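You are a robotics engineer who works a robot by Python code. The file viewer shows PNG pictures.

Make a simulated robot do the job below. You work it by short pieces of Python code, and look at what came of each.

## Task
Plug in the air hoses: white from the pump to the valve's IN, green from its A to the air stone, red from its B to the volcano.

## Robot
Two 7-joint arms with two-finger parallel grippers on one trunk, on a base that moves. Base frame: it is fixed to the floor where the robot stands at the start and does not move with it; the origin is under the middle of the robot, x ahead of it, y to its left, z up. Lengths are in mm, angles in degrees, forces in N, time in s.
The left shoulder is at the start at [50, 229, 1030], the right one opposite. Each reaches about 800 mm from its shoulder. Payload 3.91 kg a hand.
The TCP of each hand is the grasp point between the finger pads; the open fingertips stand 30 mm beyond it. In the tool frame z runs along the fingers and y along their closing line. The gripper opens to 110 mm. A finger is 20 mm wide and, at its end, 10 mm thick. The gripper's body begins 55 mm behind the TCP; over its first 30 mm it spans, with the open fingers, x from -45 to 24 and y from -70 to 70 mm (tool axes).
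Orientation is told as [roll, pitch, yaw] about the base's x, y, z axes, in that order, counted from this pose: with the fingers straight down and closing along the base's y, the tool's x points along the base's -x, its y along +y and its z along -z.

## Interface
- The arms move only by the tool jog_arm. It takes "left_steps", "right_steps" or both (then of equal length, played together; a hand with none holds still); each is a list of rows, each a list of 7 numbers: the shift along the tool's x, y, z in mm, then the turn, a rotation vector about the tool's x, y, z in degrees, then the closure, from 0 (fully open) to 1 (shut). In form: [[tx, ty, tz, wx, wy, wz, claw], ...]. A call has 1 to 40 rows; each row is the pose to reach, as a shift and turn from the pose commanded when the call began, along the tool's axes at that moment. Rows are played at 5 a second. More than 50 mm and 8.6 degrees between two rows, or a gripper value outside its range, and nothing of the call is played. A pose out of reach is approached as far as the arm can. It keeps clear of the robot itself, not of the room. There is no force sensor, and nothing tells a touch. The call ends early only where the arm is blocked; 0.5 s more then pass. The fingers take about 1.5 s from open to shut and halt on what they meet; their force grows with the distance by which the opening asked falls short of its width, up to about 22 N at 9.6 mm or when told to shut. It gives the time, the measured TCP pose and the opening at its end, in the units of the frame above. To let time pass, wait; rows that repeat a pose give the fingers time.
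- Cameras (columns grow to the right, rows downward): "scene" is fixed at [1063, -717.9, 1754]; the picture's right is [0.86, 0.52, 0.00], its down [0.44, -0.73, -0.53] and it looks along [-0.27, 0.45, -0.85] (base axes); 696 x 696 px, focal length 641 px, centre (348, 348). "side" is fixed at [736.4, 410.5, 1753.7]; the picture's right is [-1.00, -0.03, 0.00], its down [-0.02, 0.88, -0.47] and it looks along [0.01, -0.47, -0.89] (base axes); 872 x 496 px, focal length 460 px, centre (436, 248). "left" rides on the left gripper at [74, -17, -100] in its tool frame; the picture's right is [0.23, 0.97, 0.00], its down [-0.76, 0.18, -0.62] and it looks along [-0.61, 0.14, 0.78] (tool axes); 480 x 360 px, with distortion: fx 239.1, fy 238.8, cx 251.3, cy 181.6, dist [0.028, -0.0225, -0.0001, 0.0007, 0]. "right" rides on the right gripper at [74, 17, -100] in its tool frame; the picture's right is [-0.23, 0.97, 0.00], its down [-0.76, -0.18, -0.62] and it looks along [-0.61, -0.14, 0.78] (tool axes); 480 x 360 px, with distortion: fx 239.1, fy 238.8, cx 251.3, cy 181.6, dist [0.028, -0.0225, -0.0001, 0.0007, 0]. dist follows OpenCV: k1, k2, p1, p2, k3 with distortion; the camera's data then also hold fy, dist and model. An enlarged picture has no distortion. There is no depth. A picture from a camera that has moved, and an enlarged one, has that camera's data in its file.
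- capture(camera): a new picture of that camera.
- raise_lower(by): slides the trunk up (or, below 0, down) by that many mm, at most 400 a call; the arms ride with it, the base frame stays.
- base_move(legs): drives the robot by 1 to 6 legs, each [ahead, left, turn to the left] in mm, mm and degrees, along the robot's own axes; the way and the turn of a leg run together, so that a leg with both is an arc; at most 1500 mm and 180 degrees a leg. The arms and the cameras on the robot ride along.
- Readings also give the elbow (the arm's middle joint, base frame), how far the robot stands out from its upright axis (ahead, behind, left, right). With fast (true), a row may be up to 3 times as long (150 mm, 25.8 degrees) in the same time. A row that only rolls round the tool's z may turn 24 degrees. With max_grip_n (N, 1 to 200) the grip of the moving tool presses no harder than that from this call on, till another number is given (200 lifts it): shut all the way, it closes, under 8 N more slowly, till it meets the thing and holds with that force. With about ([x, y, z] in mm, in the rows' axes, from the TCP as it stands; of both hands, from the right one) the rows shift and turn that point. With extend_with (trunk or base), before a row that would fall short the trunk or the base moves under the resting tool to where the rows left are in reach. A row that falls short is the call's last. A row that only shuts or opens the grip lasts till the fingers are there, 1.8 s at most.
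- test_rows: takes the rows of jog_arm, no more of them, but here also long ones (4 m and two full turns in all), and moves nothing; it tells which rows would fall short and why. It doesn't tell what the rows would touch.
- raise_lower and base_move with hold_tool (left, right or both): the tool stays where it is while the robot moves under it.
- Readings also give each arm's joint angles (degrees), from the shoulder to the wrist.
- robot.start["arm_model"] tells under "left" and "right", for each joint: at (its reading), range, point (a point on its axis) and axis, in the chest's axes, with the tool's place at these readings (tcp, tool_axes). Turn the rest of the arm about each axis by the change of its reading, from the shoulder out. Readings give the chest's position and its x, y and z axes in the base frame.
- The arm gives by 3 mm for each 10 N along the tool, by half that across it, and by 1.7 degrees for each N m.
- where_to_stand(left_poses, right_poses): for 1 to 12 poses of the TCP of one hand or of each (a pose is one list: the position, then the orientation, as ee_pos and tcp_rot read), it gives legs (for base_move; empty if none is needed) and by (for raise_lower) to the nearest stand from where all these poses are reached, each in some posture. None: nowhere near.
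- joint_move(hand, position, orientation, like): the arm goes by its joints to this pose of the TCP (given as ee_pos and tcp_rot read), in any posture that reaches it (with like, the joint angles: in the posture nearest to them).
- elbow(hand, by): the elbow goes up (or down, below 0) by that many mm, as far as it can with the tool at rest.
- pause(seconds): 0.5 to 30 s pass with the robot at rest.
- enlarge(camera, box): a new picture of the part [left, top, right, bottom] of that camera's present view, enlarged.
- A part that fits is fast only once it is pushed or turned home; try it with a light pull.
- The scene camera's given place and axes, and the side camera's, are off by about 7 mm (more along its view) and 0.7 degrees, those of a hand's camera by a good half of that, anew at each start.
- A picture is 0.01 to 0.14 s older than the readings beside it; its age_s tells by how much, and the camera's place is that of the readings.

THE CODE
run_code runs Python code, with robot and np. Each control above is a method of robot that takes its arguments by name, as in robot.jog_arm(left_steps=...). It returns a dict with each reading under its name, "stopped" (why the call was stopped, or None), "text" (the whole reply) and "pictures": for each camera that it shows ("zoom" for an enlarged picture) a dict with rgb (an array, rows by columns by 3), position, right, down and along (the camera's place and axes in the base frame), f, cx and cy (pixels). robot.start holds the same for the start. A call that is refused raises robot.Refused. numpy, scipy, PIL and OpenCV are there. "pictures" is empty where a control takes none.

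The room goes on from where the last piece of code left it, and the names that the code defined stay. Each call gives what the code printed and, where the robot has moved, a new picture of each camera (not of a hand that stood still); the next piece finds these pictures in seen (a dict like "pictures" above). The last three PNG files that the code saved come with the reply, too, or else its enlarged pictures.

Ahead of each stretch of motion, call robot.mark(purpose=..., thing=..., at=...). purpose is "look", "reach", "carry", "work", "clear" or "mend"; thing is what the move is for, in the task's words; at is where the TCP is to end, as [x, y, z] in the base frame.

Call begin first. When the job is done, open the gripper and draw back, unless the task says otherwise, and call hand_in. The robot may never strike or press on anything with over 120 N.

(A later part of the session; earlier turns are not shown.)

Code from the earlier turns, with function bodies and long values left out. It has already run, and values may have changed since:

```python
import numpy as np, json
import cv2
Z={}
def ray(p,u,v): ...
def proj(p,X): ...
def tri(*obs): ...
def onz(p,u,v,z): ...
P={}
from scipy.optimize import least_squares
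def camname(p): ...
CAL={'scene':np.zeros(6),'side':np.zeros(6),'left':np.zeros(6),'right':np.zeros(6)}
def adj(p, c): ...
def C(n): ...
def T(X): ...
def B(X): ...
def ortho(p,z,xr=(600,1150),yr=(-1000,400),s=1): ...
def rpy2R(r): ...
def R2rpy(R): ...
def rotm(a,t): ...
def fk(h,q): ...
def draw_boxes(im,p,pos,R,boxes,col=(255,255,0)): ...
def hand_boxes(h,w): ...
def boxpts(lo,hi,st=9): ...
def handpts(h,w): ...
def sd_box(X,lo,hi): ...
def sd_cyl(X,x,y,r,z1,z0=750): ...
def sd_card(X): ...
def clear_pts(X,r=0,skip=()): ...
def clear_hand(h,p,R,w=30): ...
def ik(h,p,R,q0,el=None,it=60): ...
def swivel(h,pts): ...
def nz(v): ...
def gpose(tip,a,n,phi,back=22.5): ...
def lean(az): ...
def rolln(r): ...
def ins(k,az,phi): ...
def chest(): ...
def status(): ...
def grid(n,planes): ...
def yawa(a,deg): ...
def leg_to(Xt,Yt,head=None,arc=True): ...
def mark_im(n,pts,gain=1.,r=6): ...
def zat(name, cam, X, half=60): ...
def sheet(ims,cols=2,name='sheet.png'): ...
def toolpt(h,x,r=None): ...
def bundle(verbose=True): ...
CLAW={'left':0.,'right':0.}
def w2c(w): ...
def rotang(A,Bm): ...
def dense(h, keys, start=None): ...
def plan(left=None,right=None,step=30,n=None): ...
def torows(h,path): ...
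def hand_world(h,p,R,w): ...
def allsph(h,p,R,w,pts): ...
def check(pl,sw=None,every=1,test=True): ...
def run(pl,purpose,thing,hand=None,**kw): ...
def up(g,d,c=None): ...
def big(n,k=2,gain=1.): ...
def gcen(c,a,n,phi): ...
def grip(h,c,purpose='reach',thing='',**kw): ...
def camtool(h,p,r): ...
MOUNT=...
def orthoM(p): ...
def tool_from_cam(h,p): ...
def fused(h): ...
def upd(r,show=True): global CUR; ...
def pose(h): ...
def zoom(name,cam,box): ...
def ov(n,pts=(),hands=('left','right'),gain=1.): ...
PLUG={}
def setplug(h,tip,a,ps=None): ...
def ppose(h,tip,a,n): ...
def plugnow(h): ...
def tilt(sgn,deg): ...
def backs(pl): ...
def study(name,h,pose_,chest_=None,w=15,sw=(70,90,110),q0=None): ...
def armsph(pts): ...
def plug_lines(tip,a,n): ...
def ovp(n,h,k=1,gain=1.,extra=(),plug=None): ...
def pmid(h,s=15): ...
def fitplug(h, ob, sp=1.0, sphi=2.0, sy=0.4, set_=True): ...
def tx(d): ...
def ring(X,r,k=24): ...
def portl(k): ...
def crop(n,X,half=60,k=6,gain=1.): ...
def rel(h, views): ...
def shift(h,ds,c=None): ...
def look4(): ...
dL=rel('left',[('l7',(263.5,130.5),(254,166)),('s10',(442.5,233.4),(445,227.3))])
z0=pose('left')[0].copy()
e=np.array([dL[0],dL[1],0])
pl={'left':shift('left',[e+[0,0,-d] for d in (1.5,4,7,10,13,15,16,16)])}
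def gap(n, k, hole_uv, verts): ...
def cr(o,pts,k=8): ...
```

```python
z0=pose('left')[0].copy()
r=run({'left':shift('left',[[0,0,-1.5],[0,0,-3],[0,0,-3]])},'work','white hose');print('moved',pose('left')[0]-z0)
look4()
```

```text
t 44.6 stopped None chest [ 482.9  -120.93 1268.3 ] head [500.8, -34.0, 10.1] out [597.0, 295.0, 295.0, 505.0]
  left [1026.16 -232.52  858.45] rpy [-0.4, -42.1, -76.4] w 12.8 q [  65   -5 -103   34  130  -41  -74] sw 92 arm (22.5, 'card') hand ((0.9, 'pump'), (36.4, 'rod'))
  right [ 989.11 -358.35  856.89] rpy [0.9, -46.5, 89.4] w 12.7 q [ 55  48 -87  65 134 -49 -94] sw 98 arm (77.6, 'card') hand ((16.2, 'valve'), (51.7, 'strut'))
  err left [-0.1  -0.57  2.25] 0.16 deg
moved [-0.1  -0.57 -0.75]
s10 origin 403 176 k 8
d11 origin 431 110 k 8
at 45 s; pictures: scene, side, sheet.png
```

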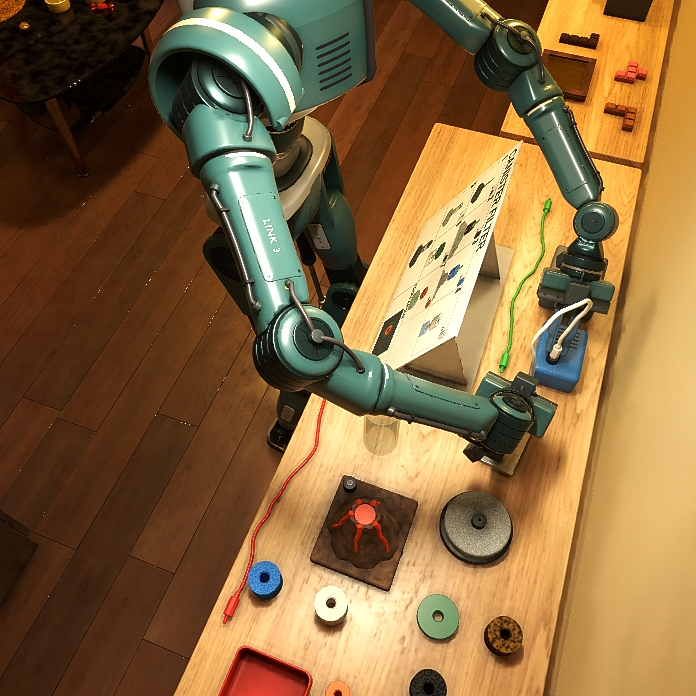

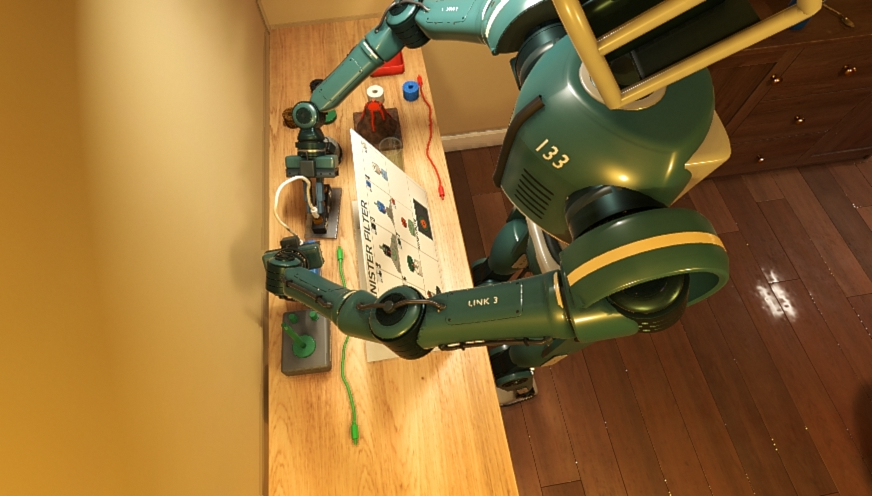

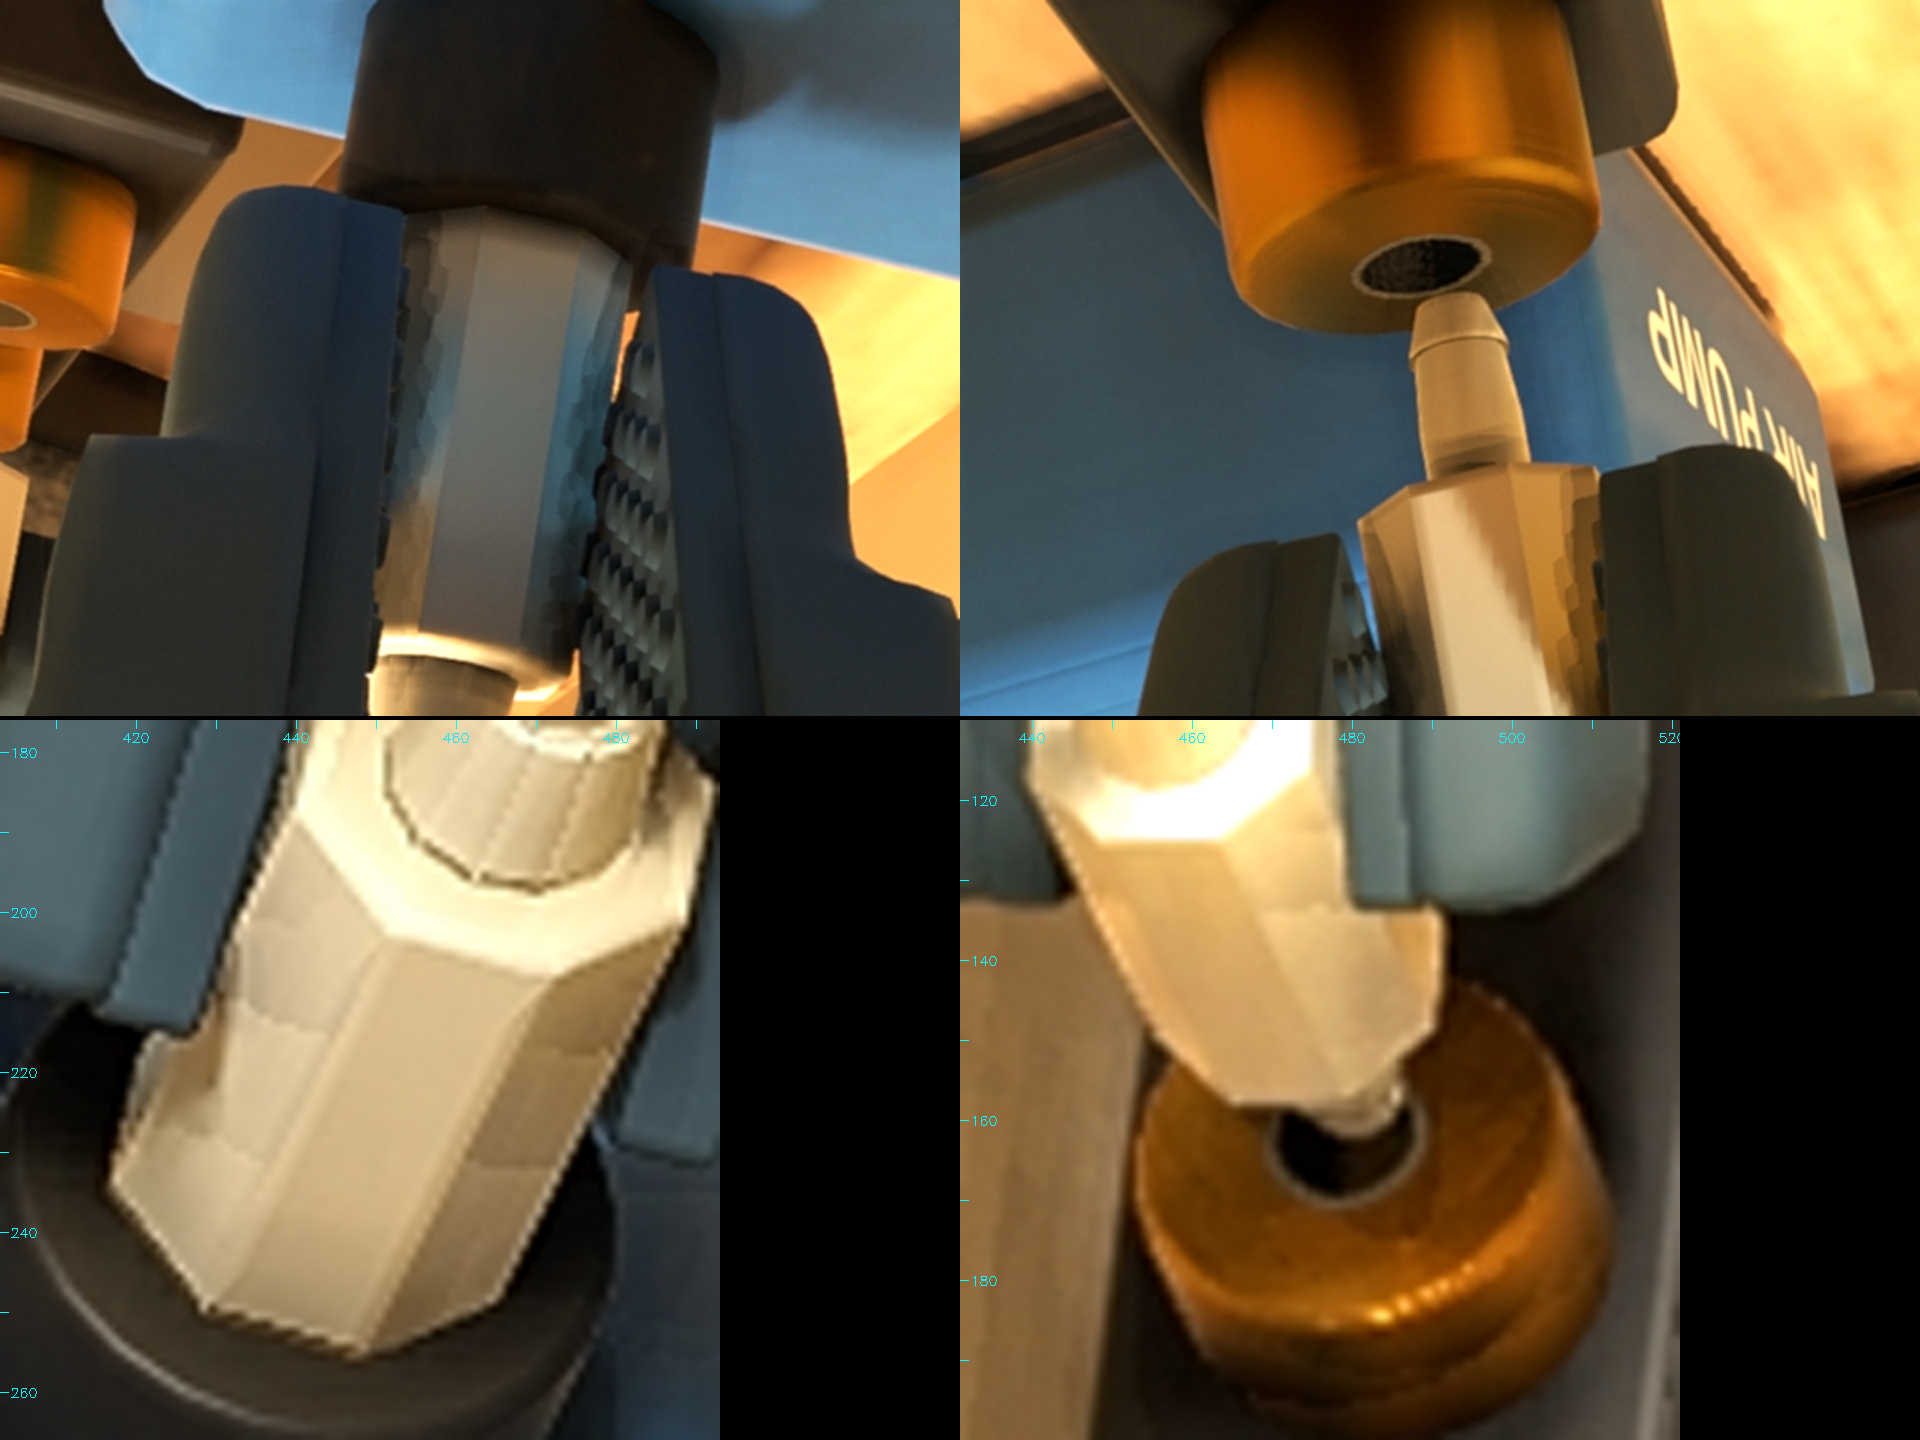

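```python
gap('s10','pump',(442.5,233.4),cr((403,176),[(110,464),(206,588),(368,638),(502,584)]))
z0=pose('left')[0].copy()
r=run({'left':shift('left',[[0,0,3],[0,0,6],[0,0,7.5],[0,0,7.5]])},'work','white hose');print('moved',pose('left')[0]-z0)
look4()
```

```text
pump s10 gap 0.29 res [-0.31  0.18 -0.52  0.32 -0.39 -0.19 -0.2  -1.03]
t 45.6 stopped None chest [ 484.88 -120.68 1268.6 ] head [500.9, -34.0, 10.1] out [597.0, 295.0, 295.0, 505.0]
  left [1026.43 -232.45  859.05] rpy [-0.3, -41.5, -76.2] w 12.8 q [  66   -4 -104   36  129  -40  -72] sw 93 arm (26.4, 'card') hand ((1.4, 'pump'), (38.7, 'rod'))
  right [ 989.06 -359.65  856.52] rpy [1.1, -46.5, 89.2] w 12.7 q [ 55  48 -87  65 134 -49 -94] sw 98 arm (78.2, 'card') hand ((15.8, 'valve'), (52.9, 'strut'))
  err left [ 0.28  0.07 -6.9 ] 0.63 deg
moved [0.28 0.07 0.6 ]
s10 origin 403 176 k 8
d11 origin 431 110 k 8
at 46 s; pictures: scene, side, sheet.png
```

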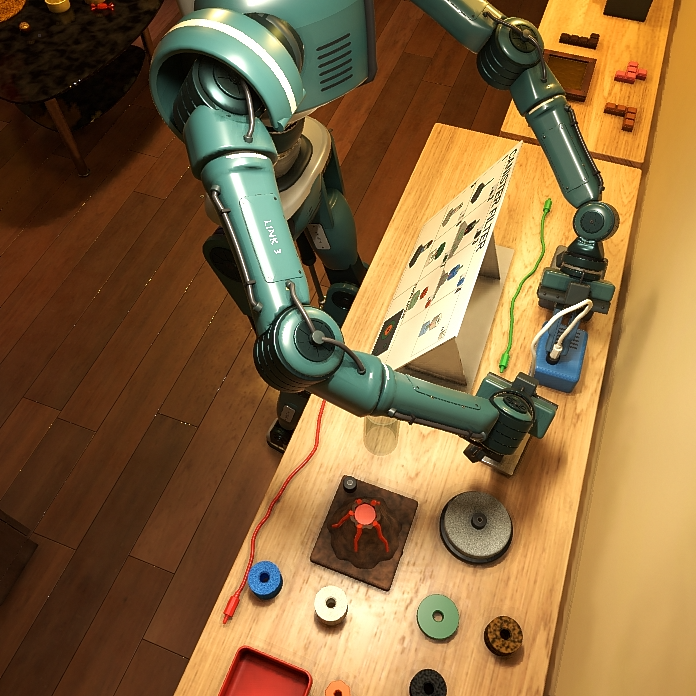

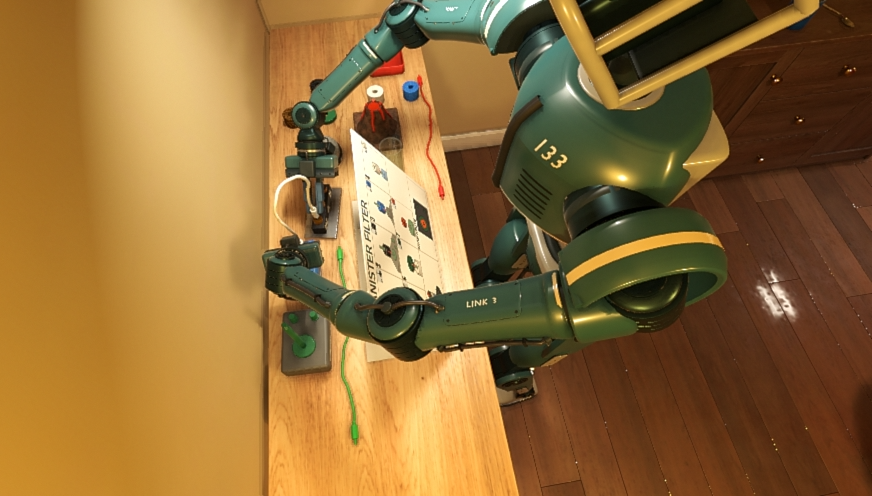

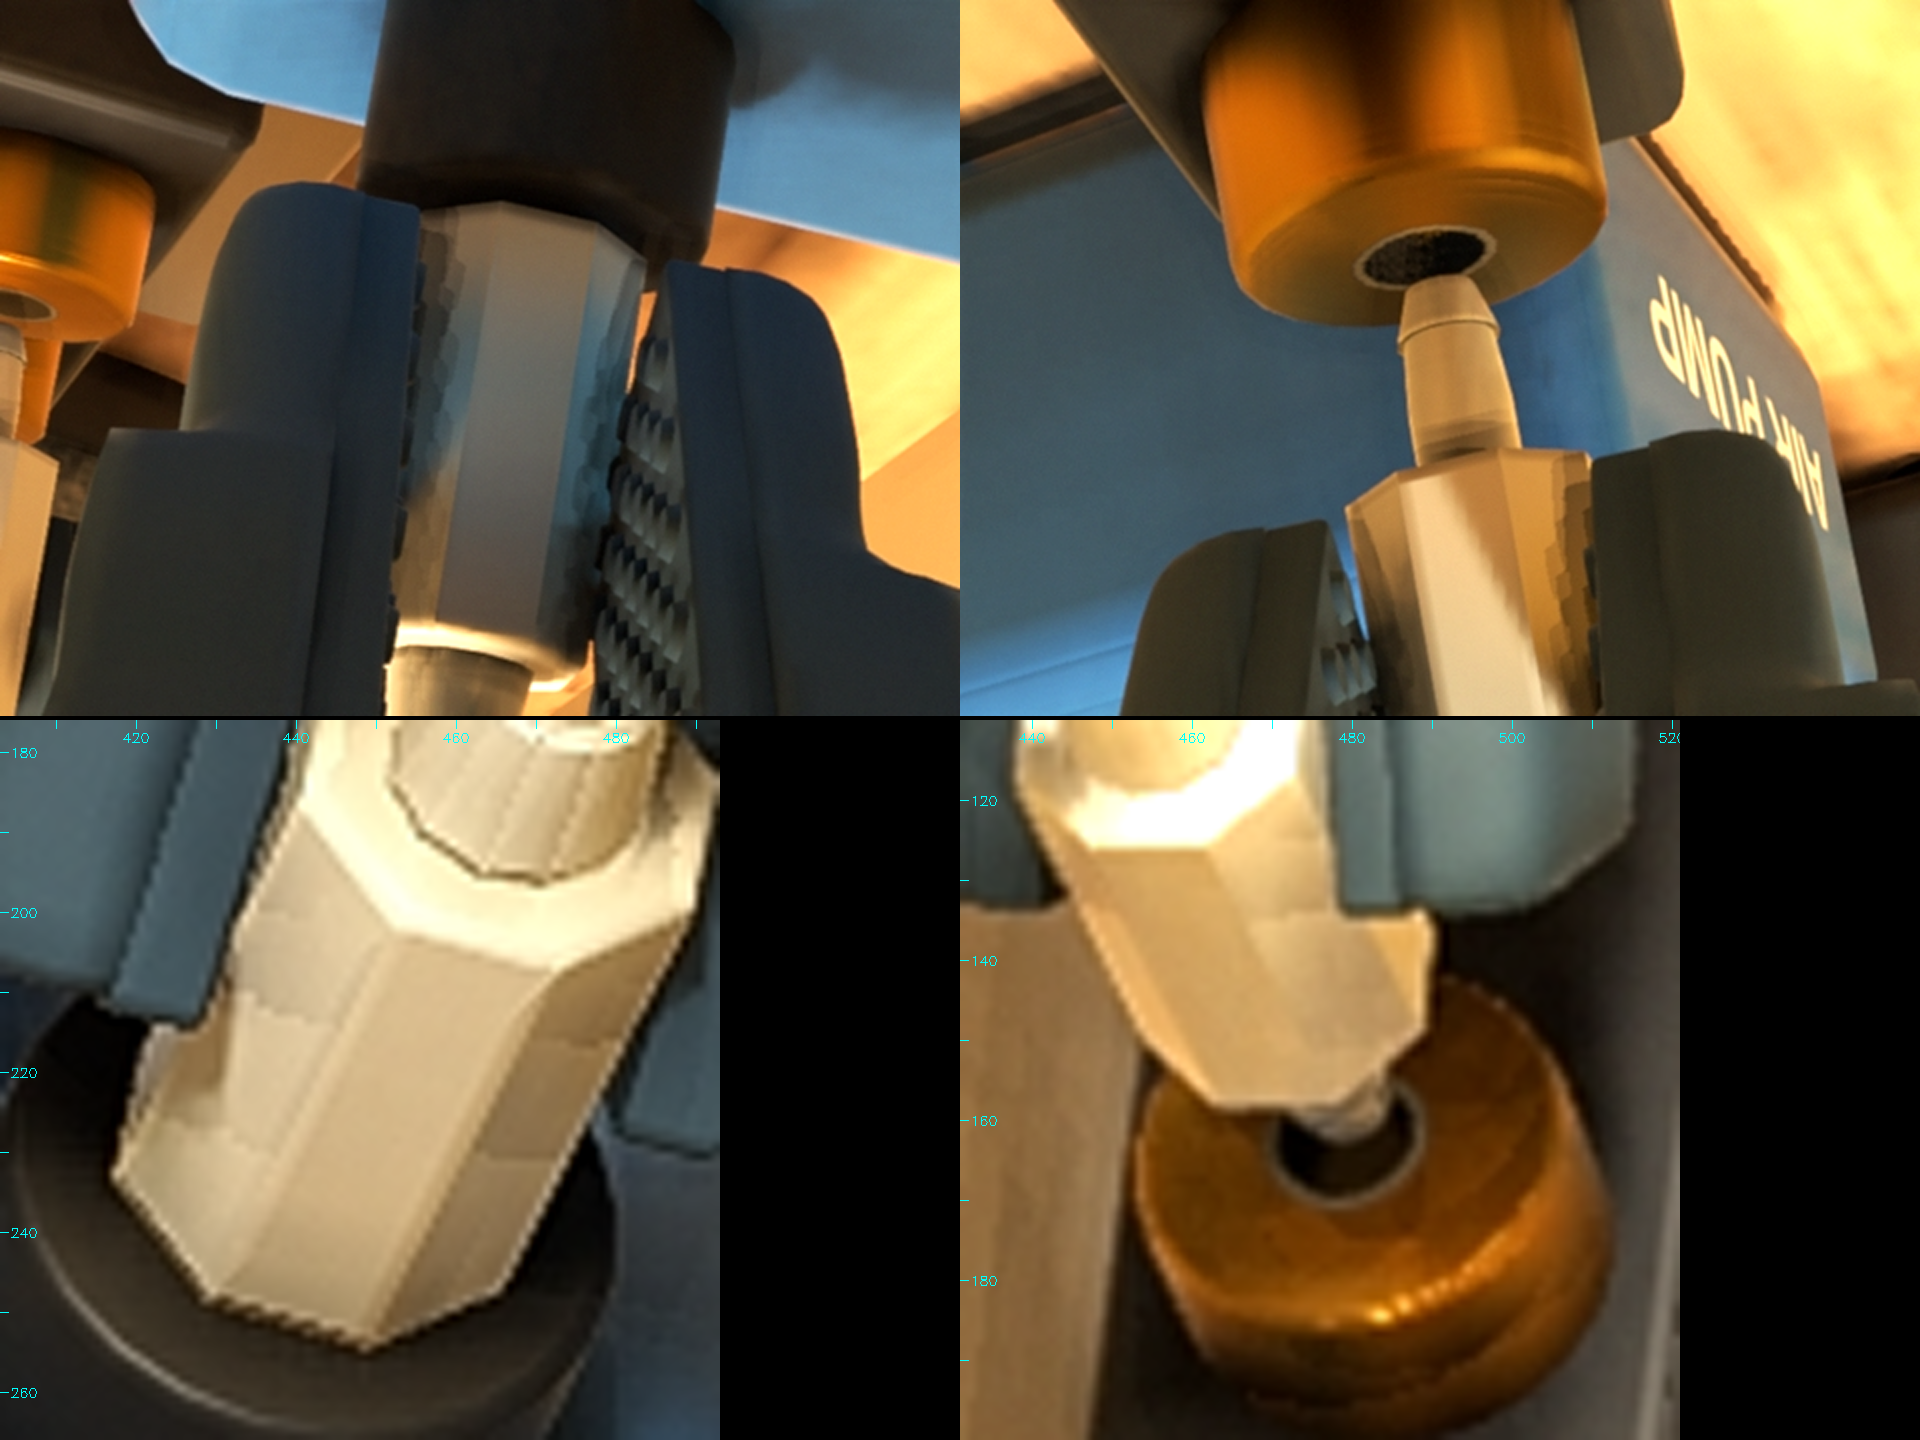

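```python
gap('s10','pump',(442.5,233.4),cr((403,176),[(112,452),(208,580),(372,632),(506,574)]))
dR=rel('right',[('r7',(233,129),(244.5,169)),('d11',(479.2,162.1),(477.5,155.3))])
e=np.array([dR[0],dR[1],0]);z0=pose('right')[0].copy()
ds=(1.5,4,7,10,13,15,16,16)
pl={'right':shift('right',[e+[0,0,-d] for d in ds]),'left':shift('left',[[0,0,-1.3]]*2)+shift('left',[[0,0,-1.3]]*6,w2c(28))}
r=run(pl,'work','white hose');print('moved',pose('right')[0]-z0)
look4()
sheet([big('l7b',2,1.4),big('r7',2,1.4),crop('s10',P['pump']+[0,0,6],45,8),crop('d11',P['IN']+[0,0,6],45,8,1.3)],2)
```

```text
pump s10 gap 0.88 res [-0.07  0.47 -0.38  0.16 -0.51 -0.5  -0.25 -0.74]
right hole [ 993.13 -337.08  812.9 ] [0.0, 0.0] barb [ 992.64 -337.2   817.87] [0.0, 0.0] tip->hole [ 0.51  0.14 -2.17] axis [-0.01 -0.01 -1.  ] tip(model) [ 993.05 -335.88  814.56]
t 47.2 stopped None chest [ 484.07 -120.64 1268.8 ] head [500.8, -34.0, 10.1] out [598.0, 295.0, 295.0, 497.0]
  left [1027.3  -232.49  859.95] rpy [-0.4, -41.7, -76.2] w 28.0 q [  65   -5 -103   34  129  -41  -73] sw 93 arm (25.6, 'card') hand ((5.2, 'pump'), (38.7, 'rod'))
  right [ 989.99 -359.17  841.86] rpy [1.0, -46.9, 89.1] w 12.7 q [ 53  46 -86  61 135 -50 -97] sw 97 arm (79.0, 'card') hand ((1.3, 'valve'), (46.0, 'stone'))
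  err right [0.43 0.35 1.34] 0.36 deg
  err left [ 0.87 -0.04  2.2 ] 0.21 deg
moved [  0.93   0.48 -14.66]
s10 origin 403 176 k 8
d11 origin 431 110 k 8
s10 origin 403 176 k 8
d11 origin 431 110 k 8
at 47 s; pictures: scene, right, left, side, sheet.png
```

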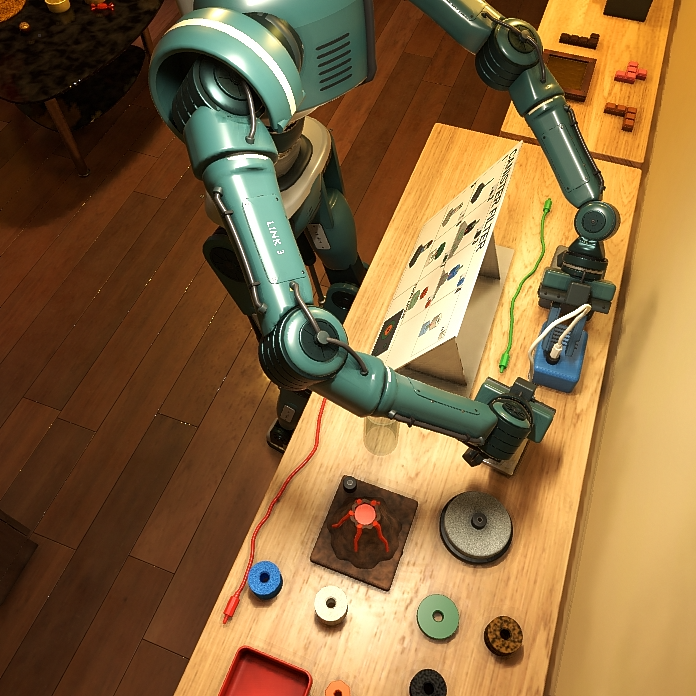

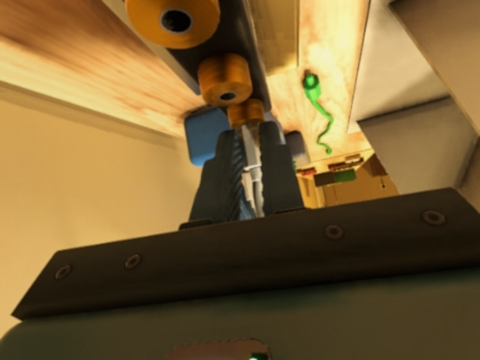

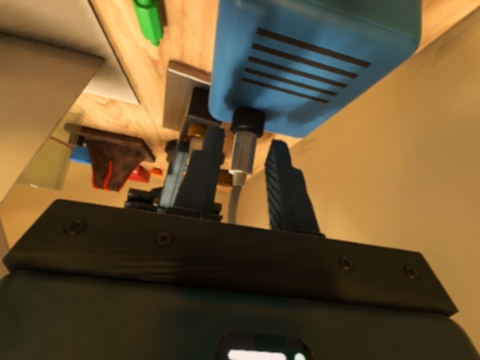

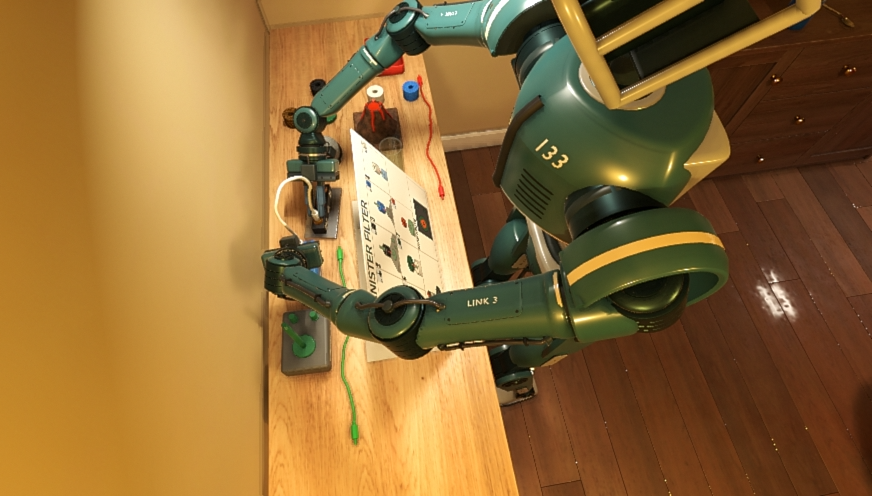

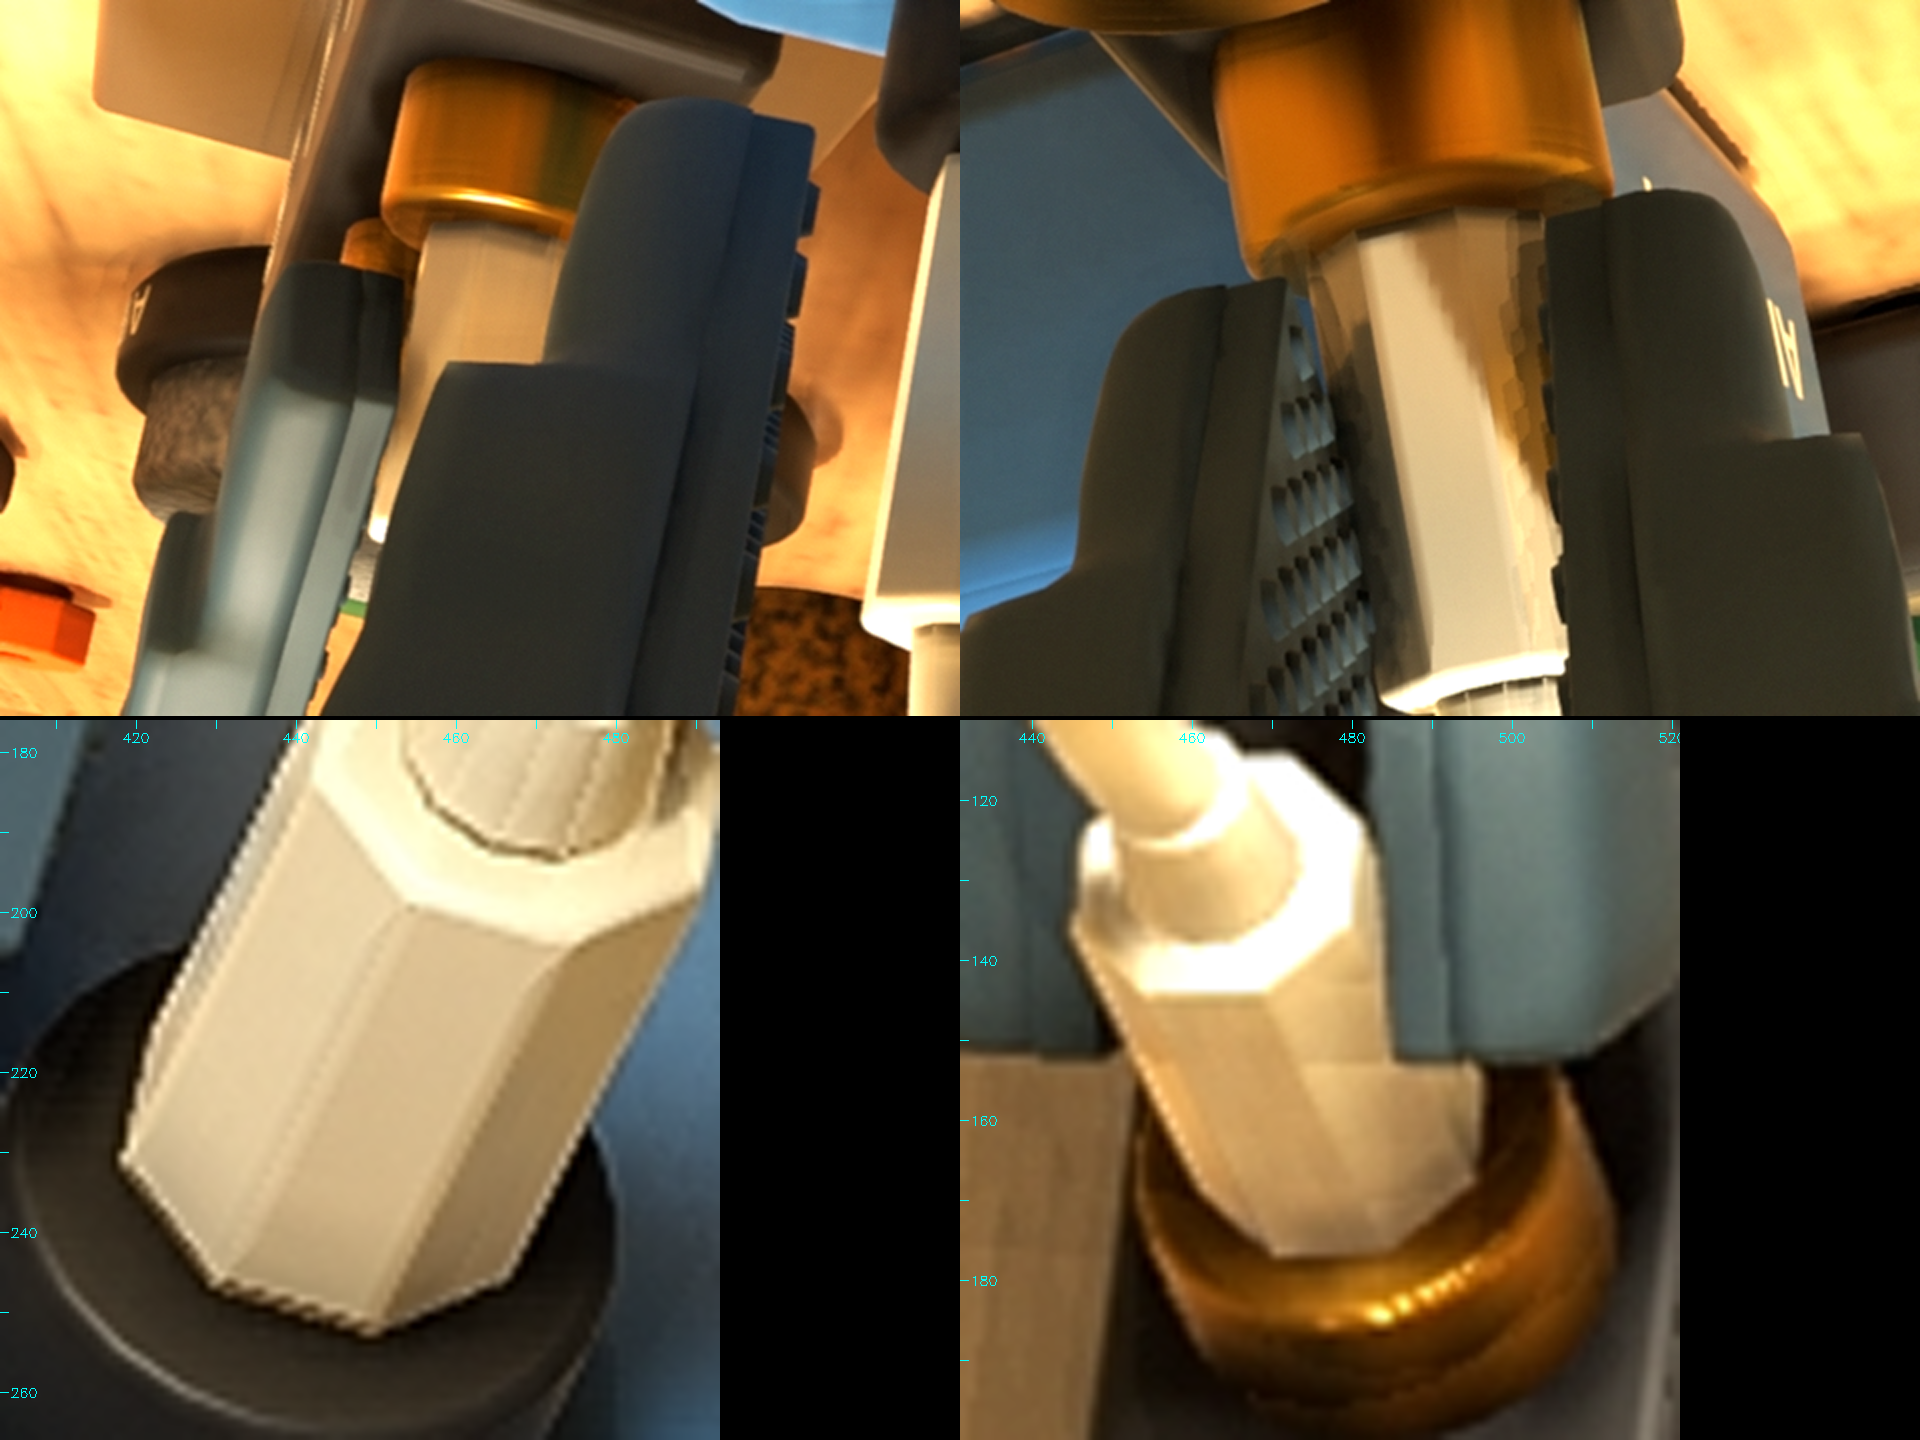

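```python
gap('s10','pump',(442.5,233.4),cr((403,176),[(120,438),(216,566),(378,614),(512,560)]))
gap('d11','IN',(479.2,162.1),cr((431,110),[(238,462),(318,536),(432,532),(516,460)]))
zat('l7','left',P['pump']+[0,0,10],28)
sheet([big('l7',2,2.2),big('r7',2,1.4)],2)
```

```text
pump s10 gap 1.90 res [-0.17  0.34 -0.48  0.04 -0.36 -0.09 -0.06 -0.82]
IN d11 gap 0.26 res [ 0.39  0.59 -0.42 -0.26 -0.34 -0.15  0.17 -0.09]
at 47 s; pictures: sheet.png
```

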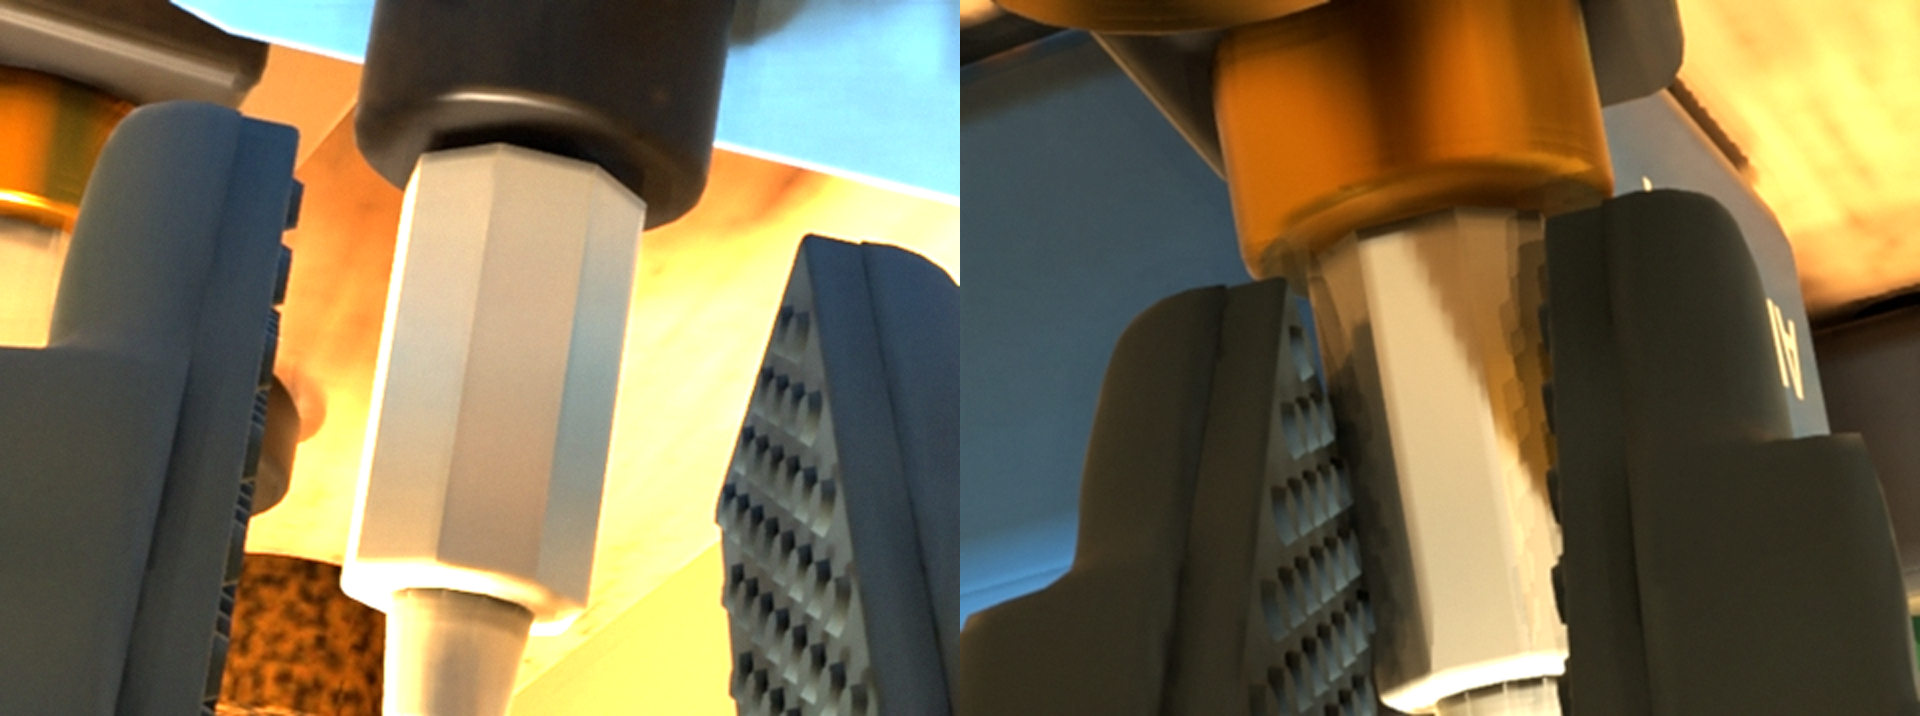

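```python
def seatshot(h,name):
    t,a=PLUG[h];p=adj(dict(position=MOUNT[h][0],right=MOUNT[h][1][:,0],down=MOUNT[h][1][:,1],along=MOUNT[h][1][:,2],f=239.1,cx=251.3,cy=181.6),CAL[h])
    u=proj(p,t-14*a);return zoom(name,h,[u[0]-40,u[1]-30,u[0]+40,u[1]+30])
def tmatch(a,b,box,m=25):
    x0,y0,x1,y1=box;A=cv2.cvtColor(Z[a]['rgb'],cv2.COLOR_RGB2GRAY).astype('f4');Bm=cv2.cvtColor(Z[b]['rgb'],cv2.COLOR_RGB2GRAY).astype('f4')
    X0,Y0=max(0,x0-m),max(0,y0-m)
    r=cv2.matchTemplate(Bm[Y0:y1+m,X0:x1+m],A[y0:y1,x0:x1],cv2.TM_CCOEFF_NORMED);r=cv2.resize(r,None,fx=8,fy=8,interpolation=cv2.INTER_CUBIC)
    _,mx,_,loc=cv2.minMaxLoc(r);return np.array([(loc[0]-3.5)/8+X0-x0,(loc[1]-3.5)/8+Y0-y0]),round(mx,2)
seatshot('right','q0');z0=pose('right')[0].copy()
r=run({'right':shift('right',[[0,0,-1.5],[0,0,-3],[0,0,-3]])},'work','white hose');print('moved',pose('right')[0]-z0)
seatshot('right','q1');seatshot('left','ql')
sheet([big('q0',2,1.4),big('q1',2,1.4)],2)
```

```text
t 48.0 stopped None chest [ 483.58 -120.55 1268.9 ] head [500.8, -34.0, 10.1] out [598.0, 295.0, 295.0, 496.0]
  left [1027.17 -232.35  860.31] rpy [-0.3, -41.7, -76.2] w 28.0 q [  65   -5 -103   34  129  -41  -73] sw 93 arm (25.8, 'card') hand ((5.5, 'pump'), (38.8, 'rod'))
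  right [ 990.3  -359.27  841.12] rpy [1.0, -47.1, 89.4] w 12.7 q [ 53  45 -85  61 135 -50 -98] sw 97 arm (78.7, 'card') hand ((0.6, 'valve'), (44.7, 'stone'))
  err right [ 0.31 -0.1   2.26] 0.29 deg
moved [ 0.31 -0.1  -0.74]
at 48 s; pictures: scene, side, sheet.png
```

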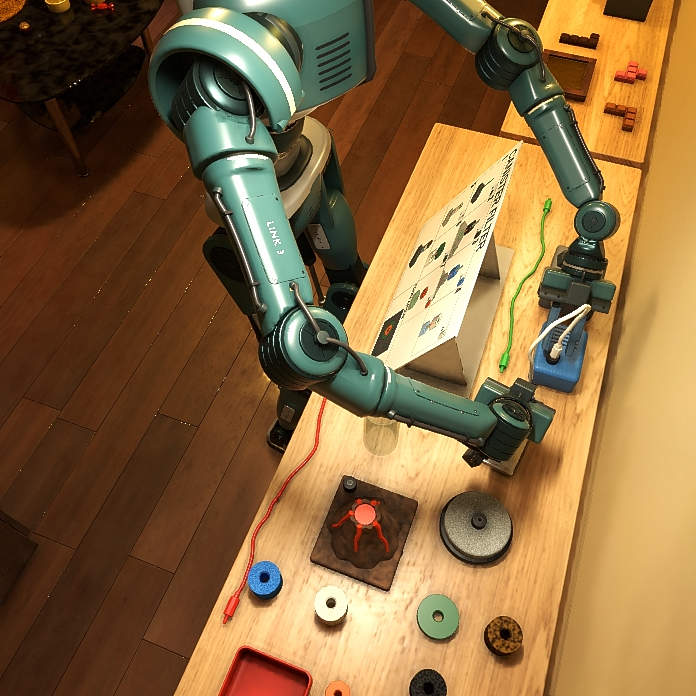

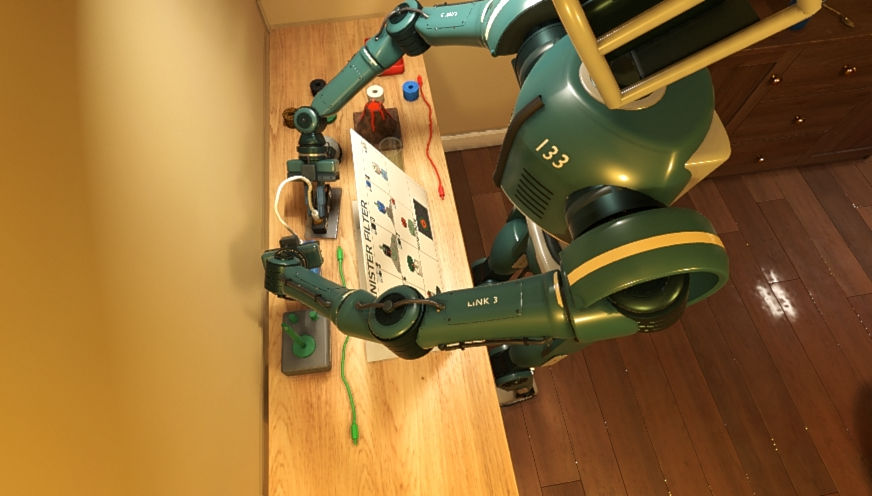

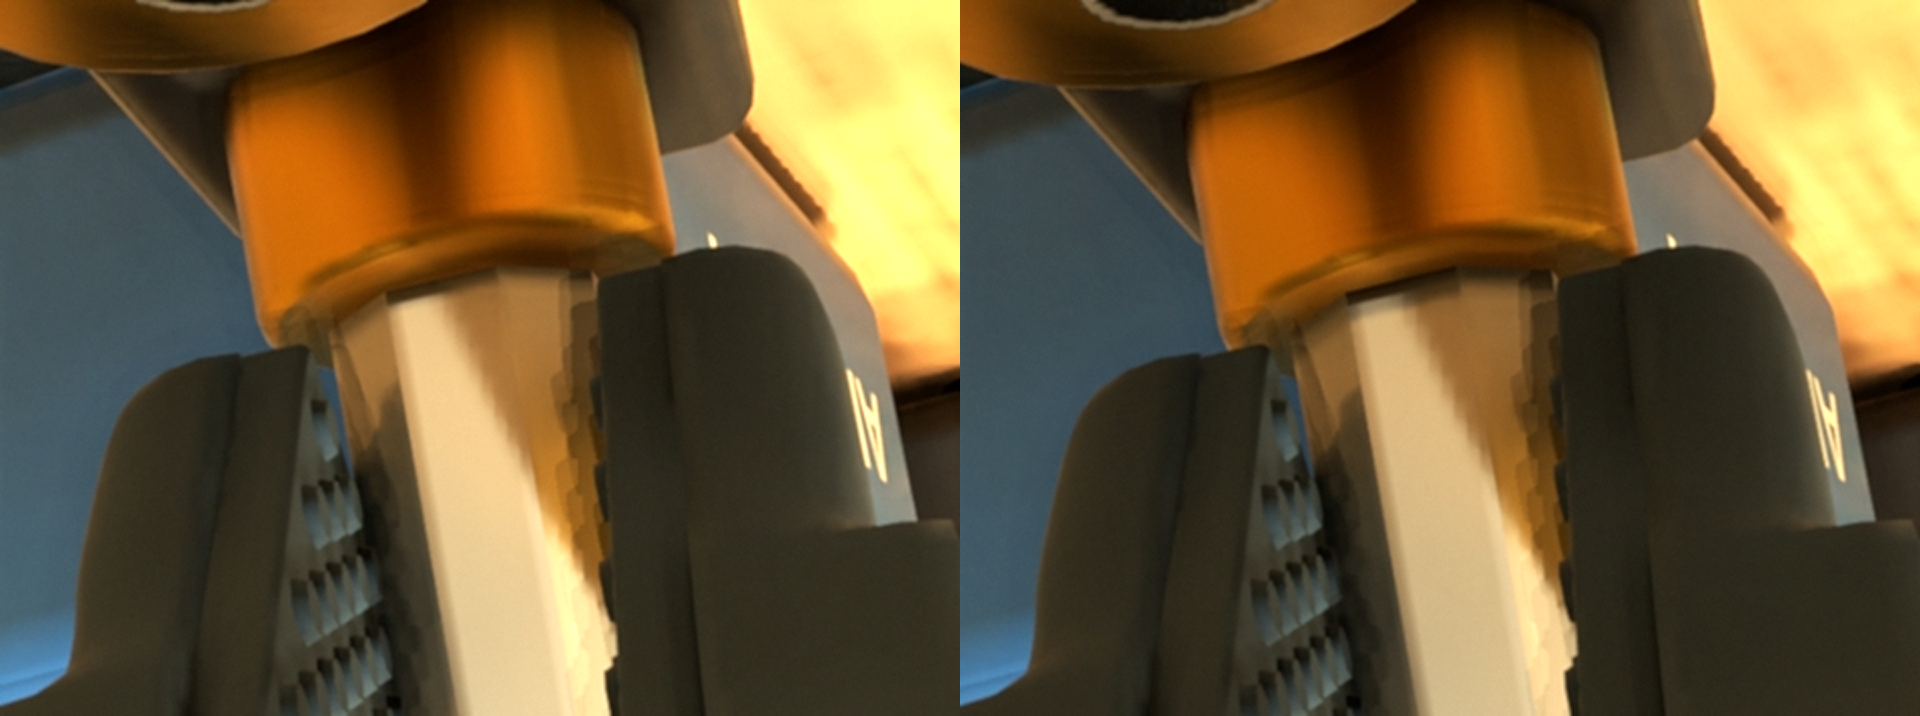

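```python
z0=pose('right')[0].copy()
r=run({'right':shift('right',[[0,0,3],[0,0,6],[0,0,8],[0,0,8]])},'work','white hose');print('moved',pose('right')[0]-z0)
seatshot('right','q2')
for n in('q1','q2'): print(n,'collar',tmatch('q0',n,(105,20,340,110)),'plug',tmatch('q0',n,(185,128,290,160),10))
sheet([big('q1',2,1.4),big('q2',2,1.4)],2)
```

```text
t 49.0 stopped None chest [ 484.37 -121.2  1267.9 ] head [500.9, -34.0, 10.1] out [598.0, 295.0, 295.0, 499.0]
  left [1027.89 -232.3   860.73] rpy [-0.4, -41.7, -76.2] w 28.0 q [  65   -5 -103   34  129  -41  -73] sw 93 arm (25.3, 'card') hand ((5.3, 'pump'), (38.8, 'rod'))
  right [ 989.65 -359.45  843.8 ] rpy [1.0, -46.5, 89.4] w 12.7 q [ 54  46 -86  62 134 -49 -96] sw 97 arm (78.3, 'card') hand ((3.1, 'valve'), (48.5, 'stone'))
  err right [-0.65 -0.18 -5.32] 0.63 deg
moved [-0.65 -0.18  2.68]
q1 collar (array([1.56, 6.56]), 0.99) plug (array([0.56, 2.69]), 0.94)
q2 collar (array([-1.56, -7.06]), 0.99) plug (array([-0.44, -2.44]), 0.96)
at 49 s; pictures: scene, side, sheet.png
```

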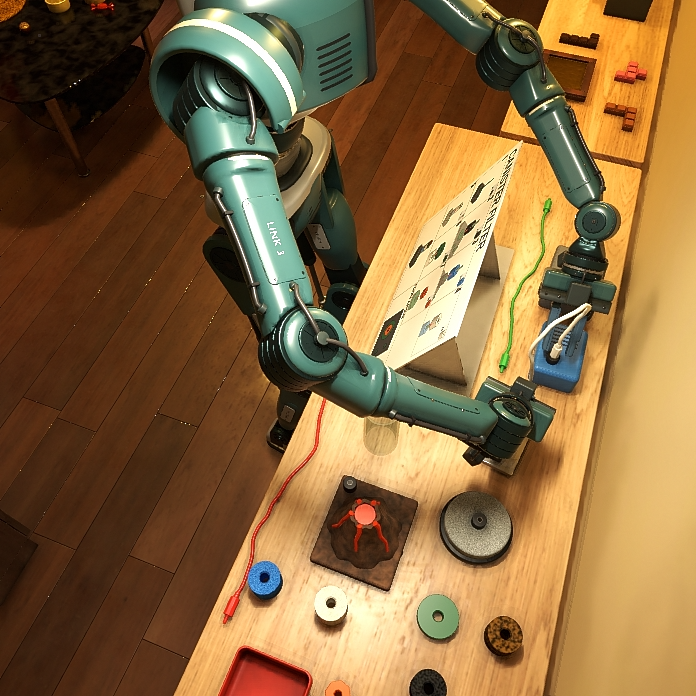

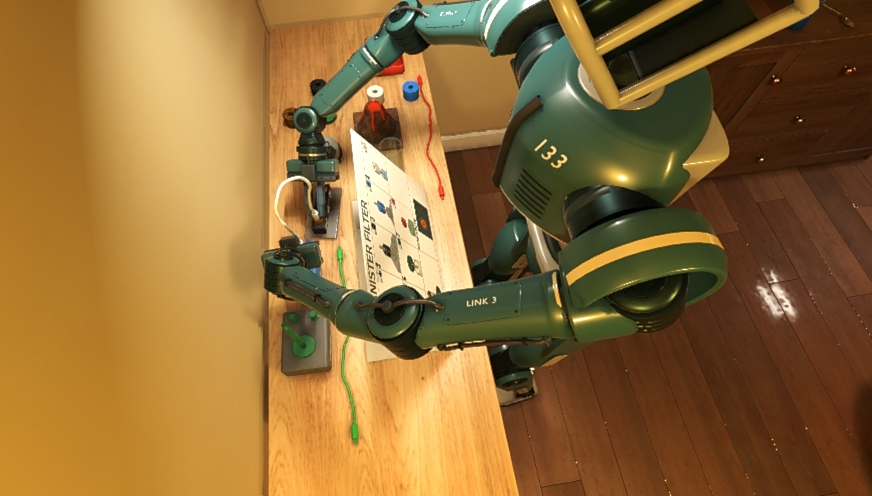

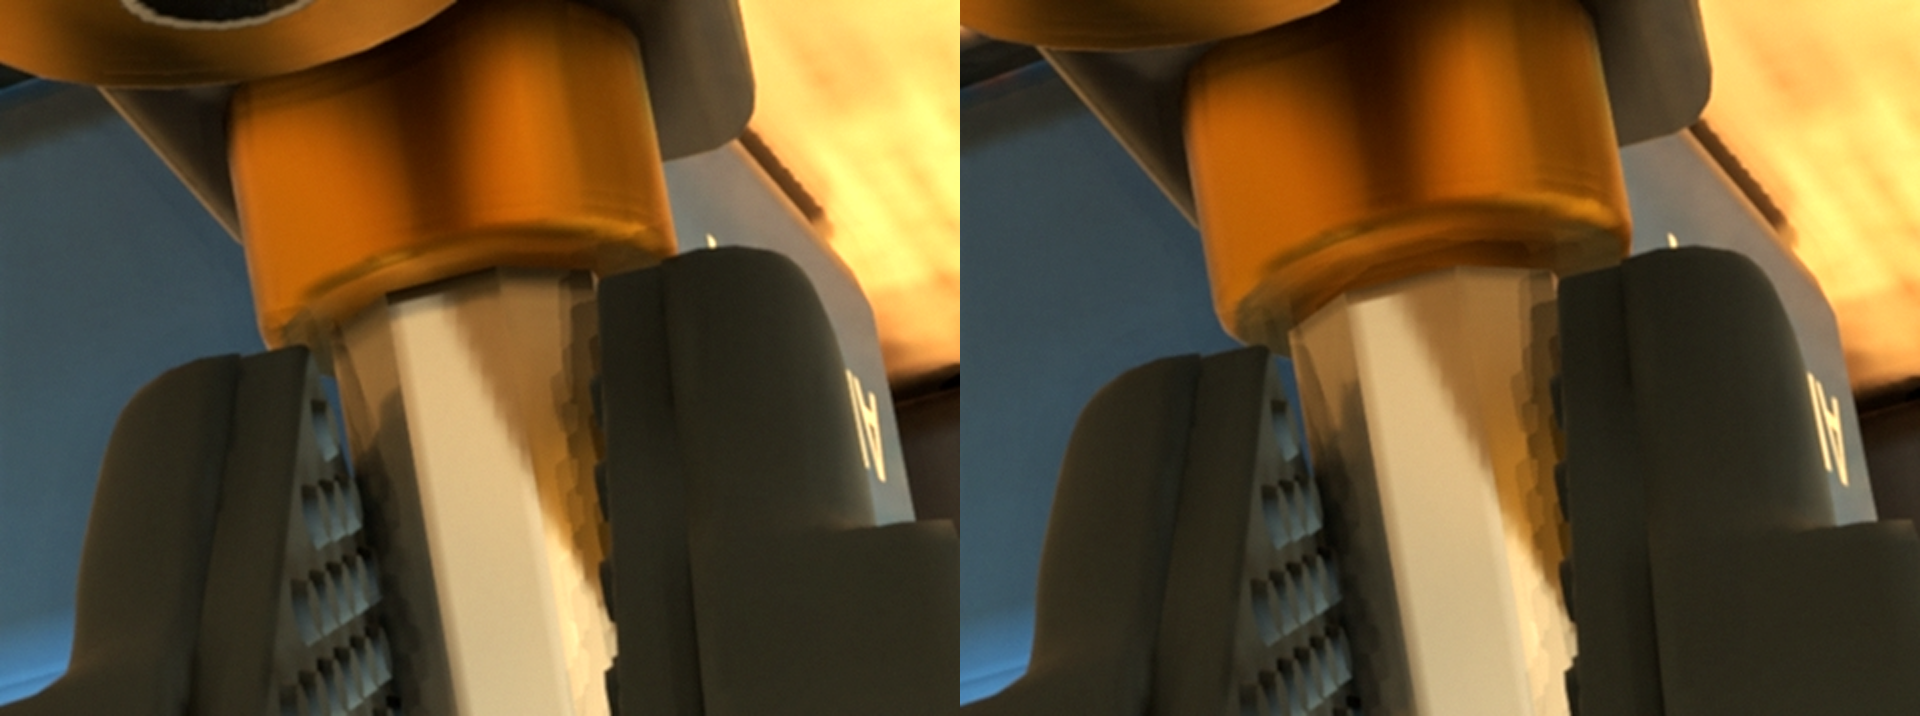

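```python
r=run({'right':shift('right',[[0,0,-2.2]])+shift('right',[[0,0,-2.2]]*3,w2c(28))},'clear','white hose')
seatshot('right','q3');seatshot('left','ql')
print('collar',tmatch('q0','q3',(105,20,340,110)))
sheet([big('ql',2,2.2),big('q3',2,1.4)],2)
```

```text
t 50.1 stopped None chest [ 484.   -121.03 1268.  ] head [500.8, -34.0, 10.1] out [598.0, 295.0, 295.0, 498.0]
  left [1027.57 -232.14  860.63] rpy [-0.4, -41.7, -76.2] w 28.0 q [  65   -5 -103   34  129  -41  -73] sw 93 arm (24.7, 'card') hand ((5.5, 'pump'), (38.7, 'rod'))
  right [ 989.81 -359.43  844.17] rpy [1.0, -46.5, 89.3] w 27.9 q [ 54  46 -86  62 134 -49 -96] sw 97 arm (78.2, 'card') hand ((3.5, 'valve'), (48.8, 'stone'))
  err right [0.15 0.02 2.57] 0.05 deg
collar (array([ -2.44, -15.19]), 0.96)
at 50 s; pictures: scene, right, side, sheet.png
```

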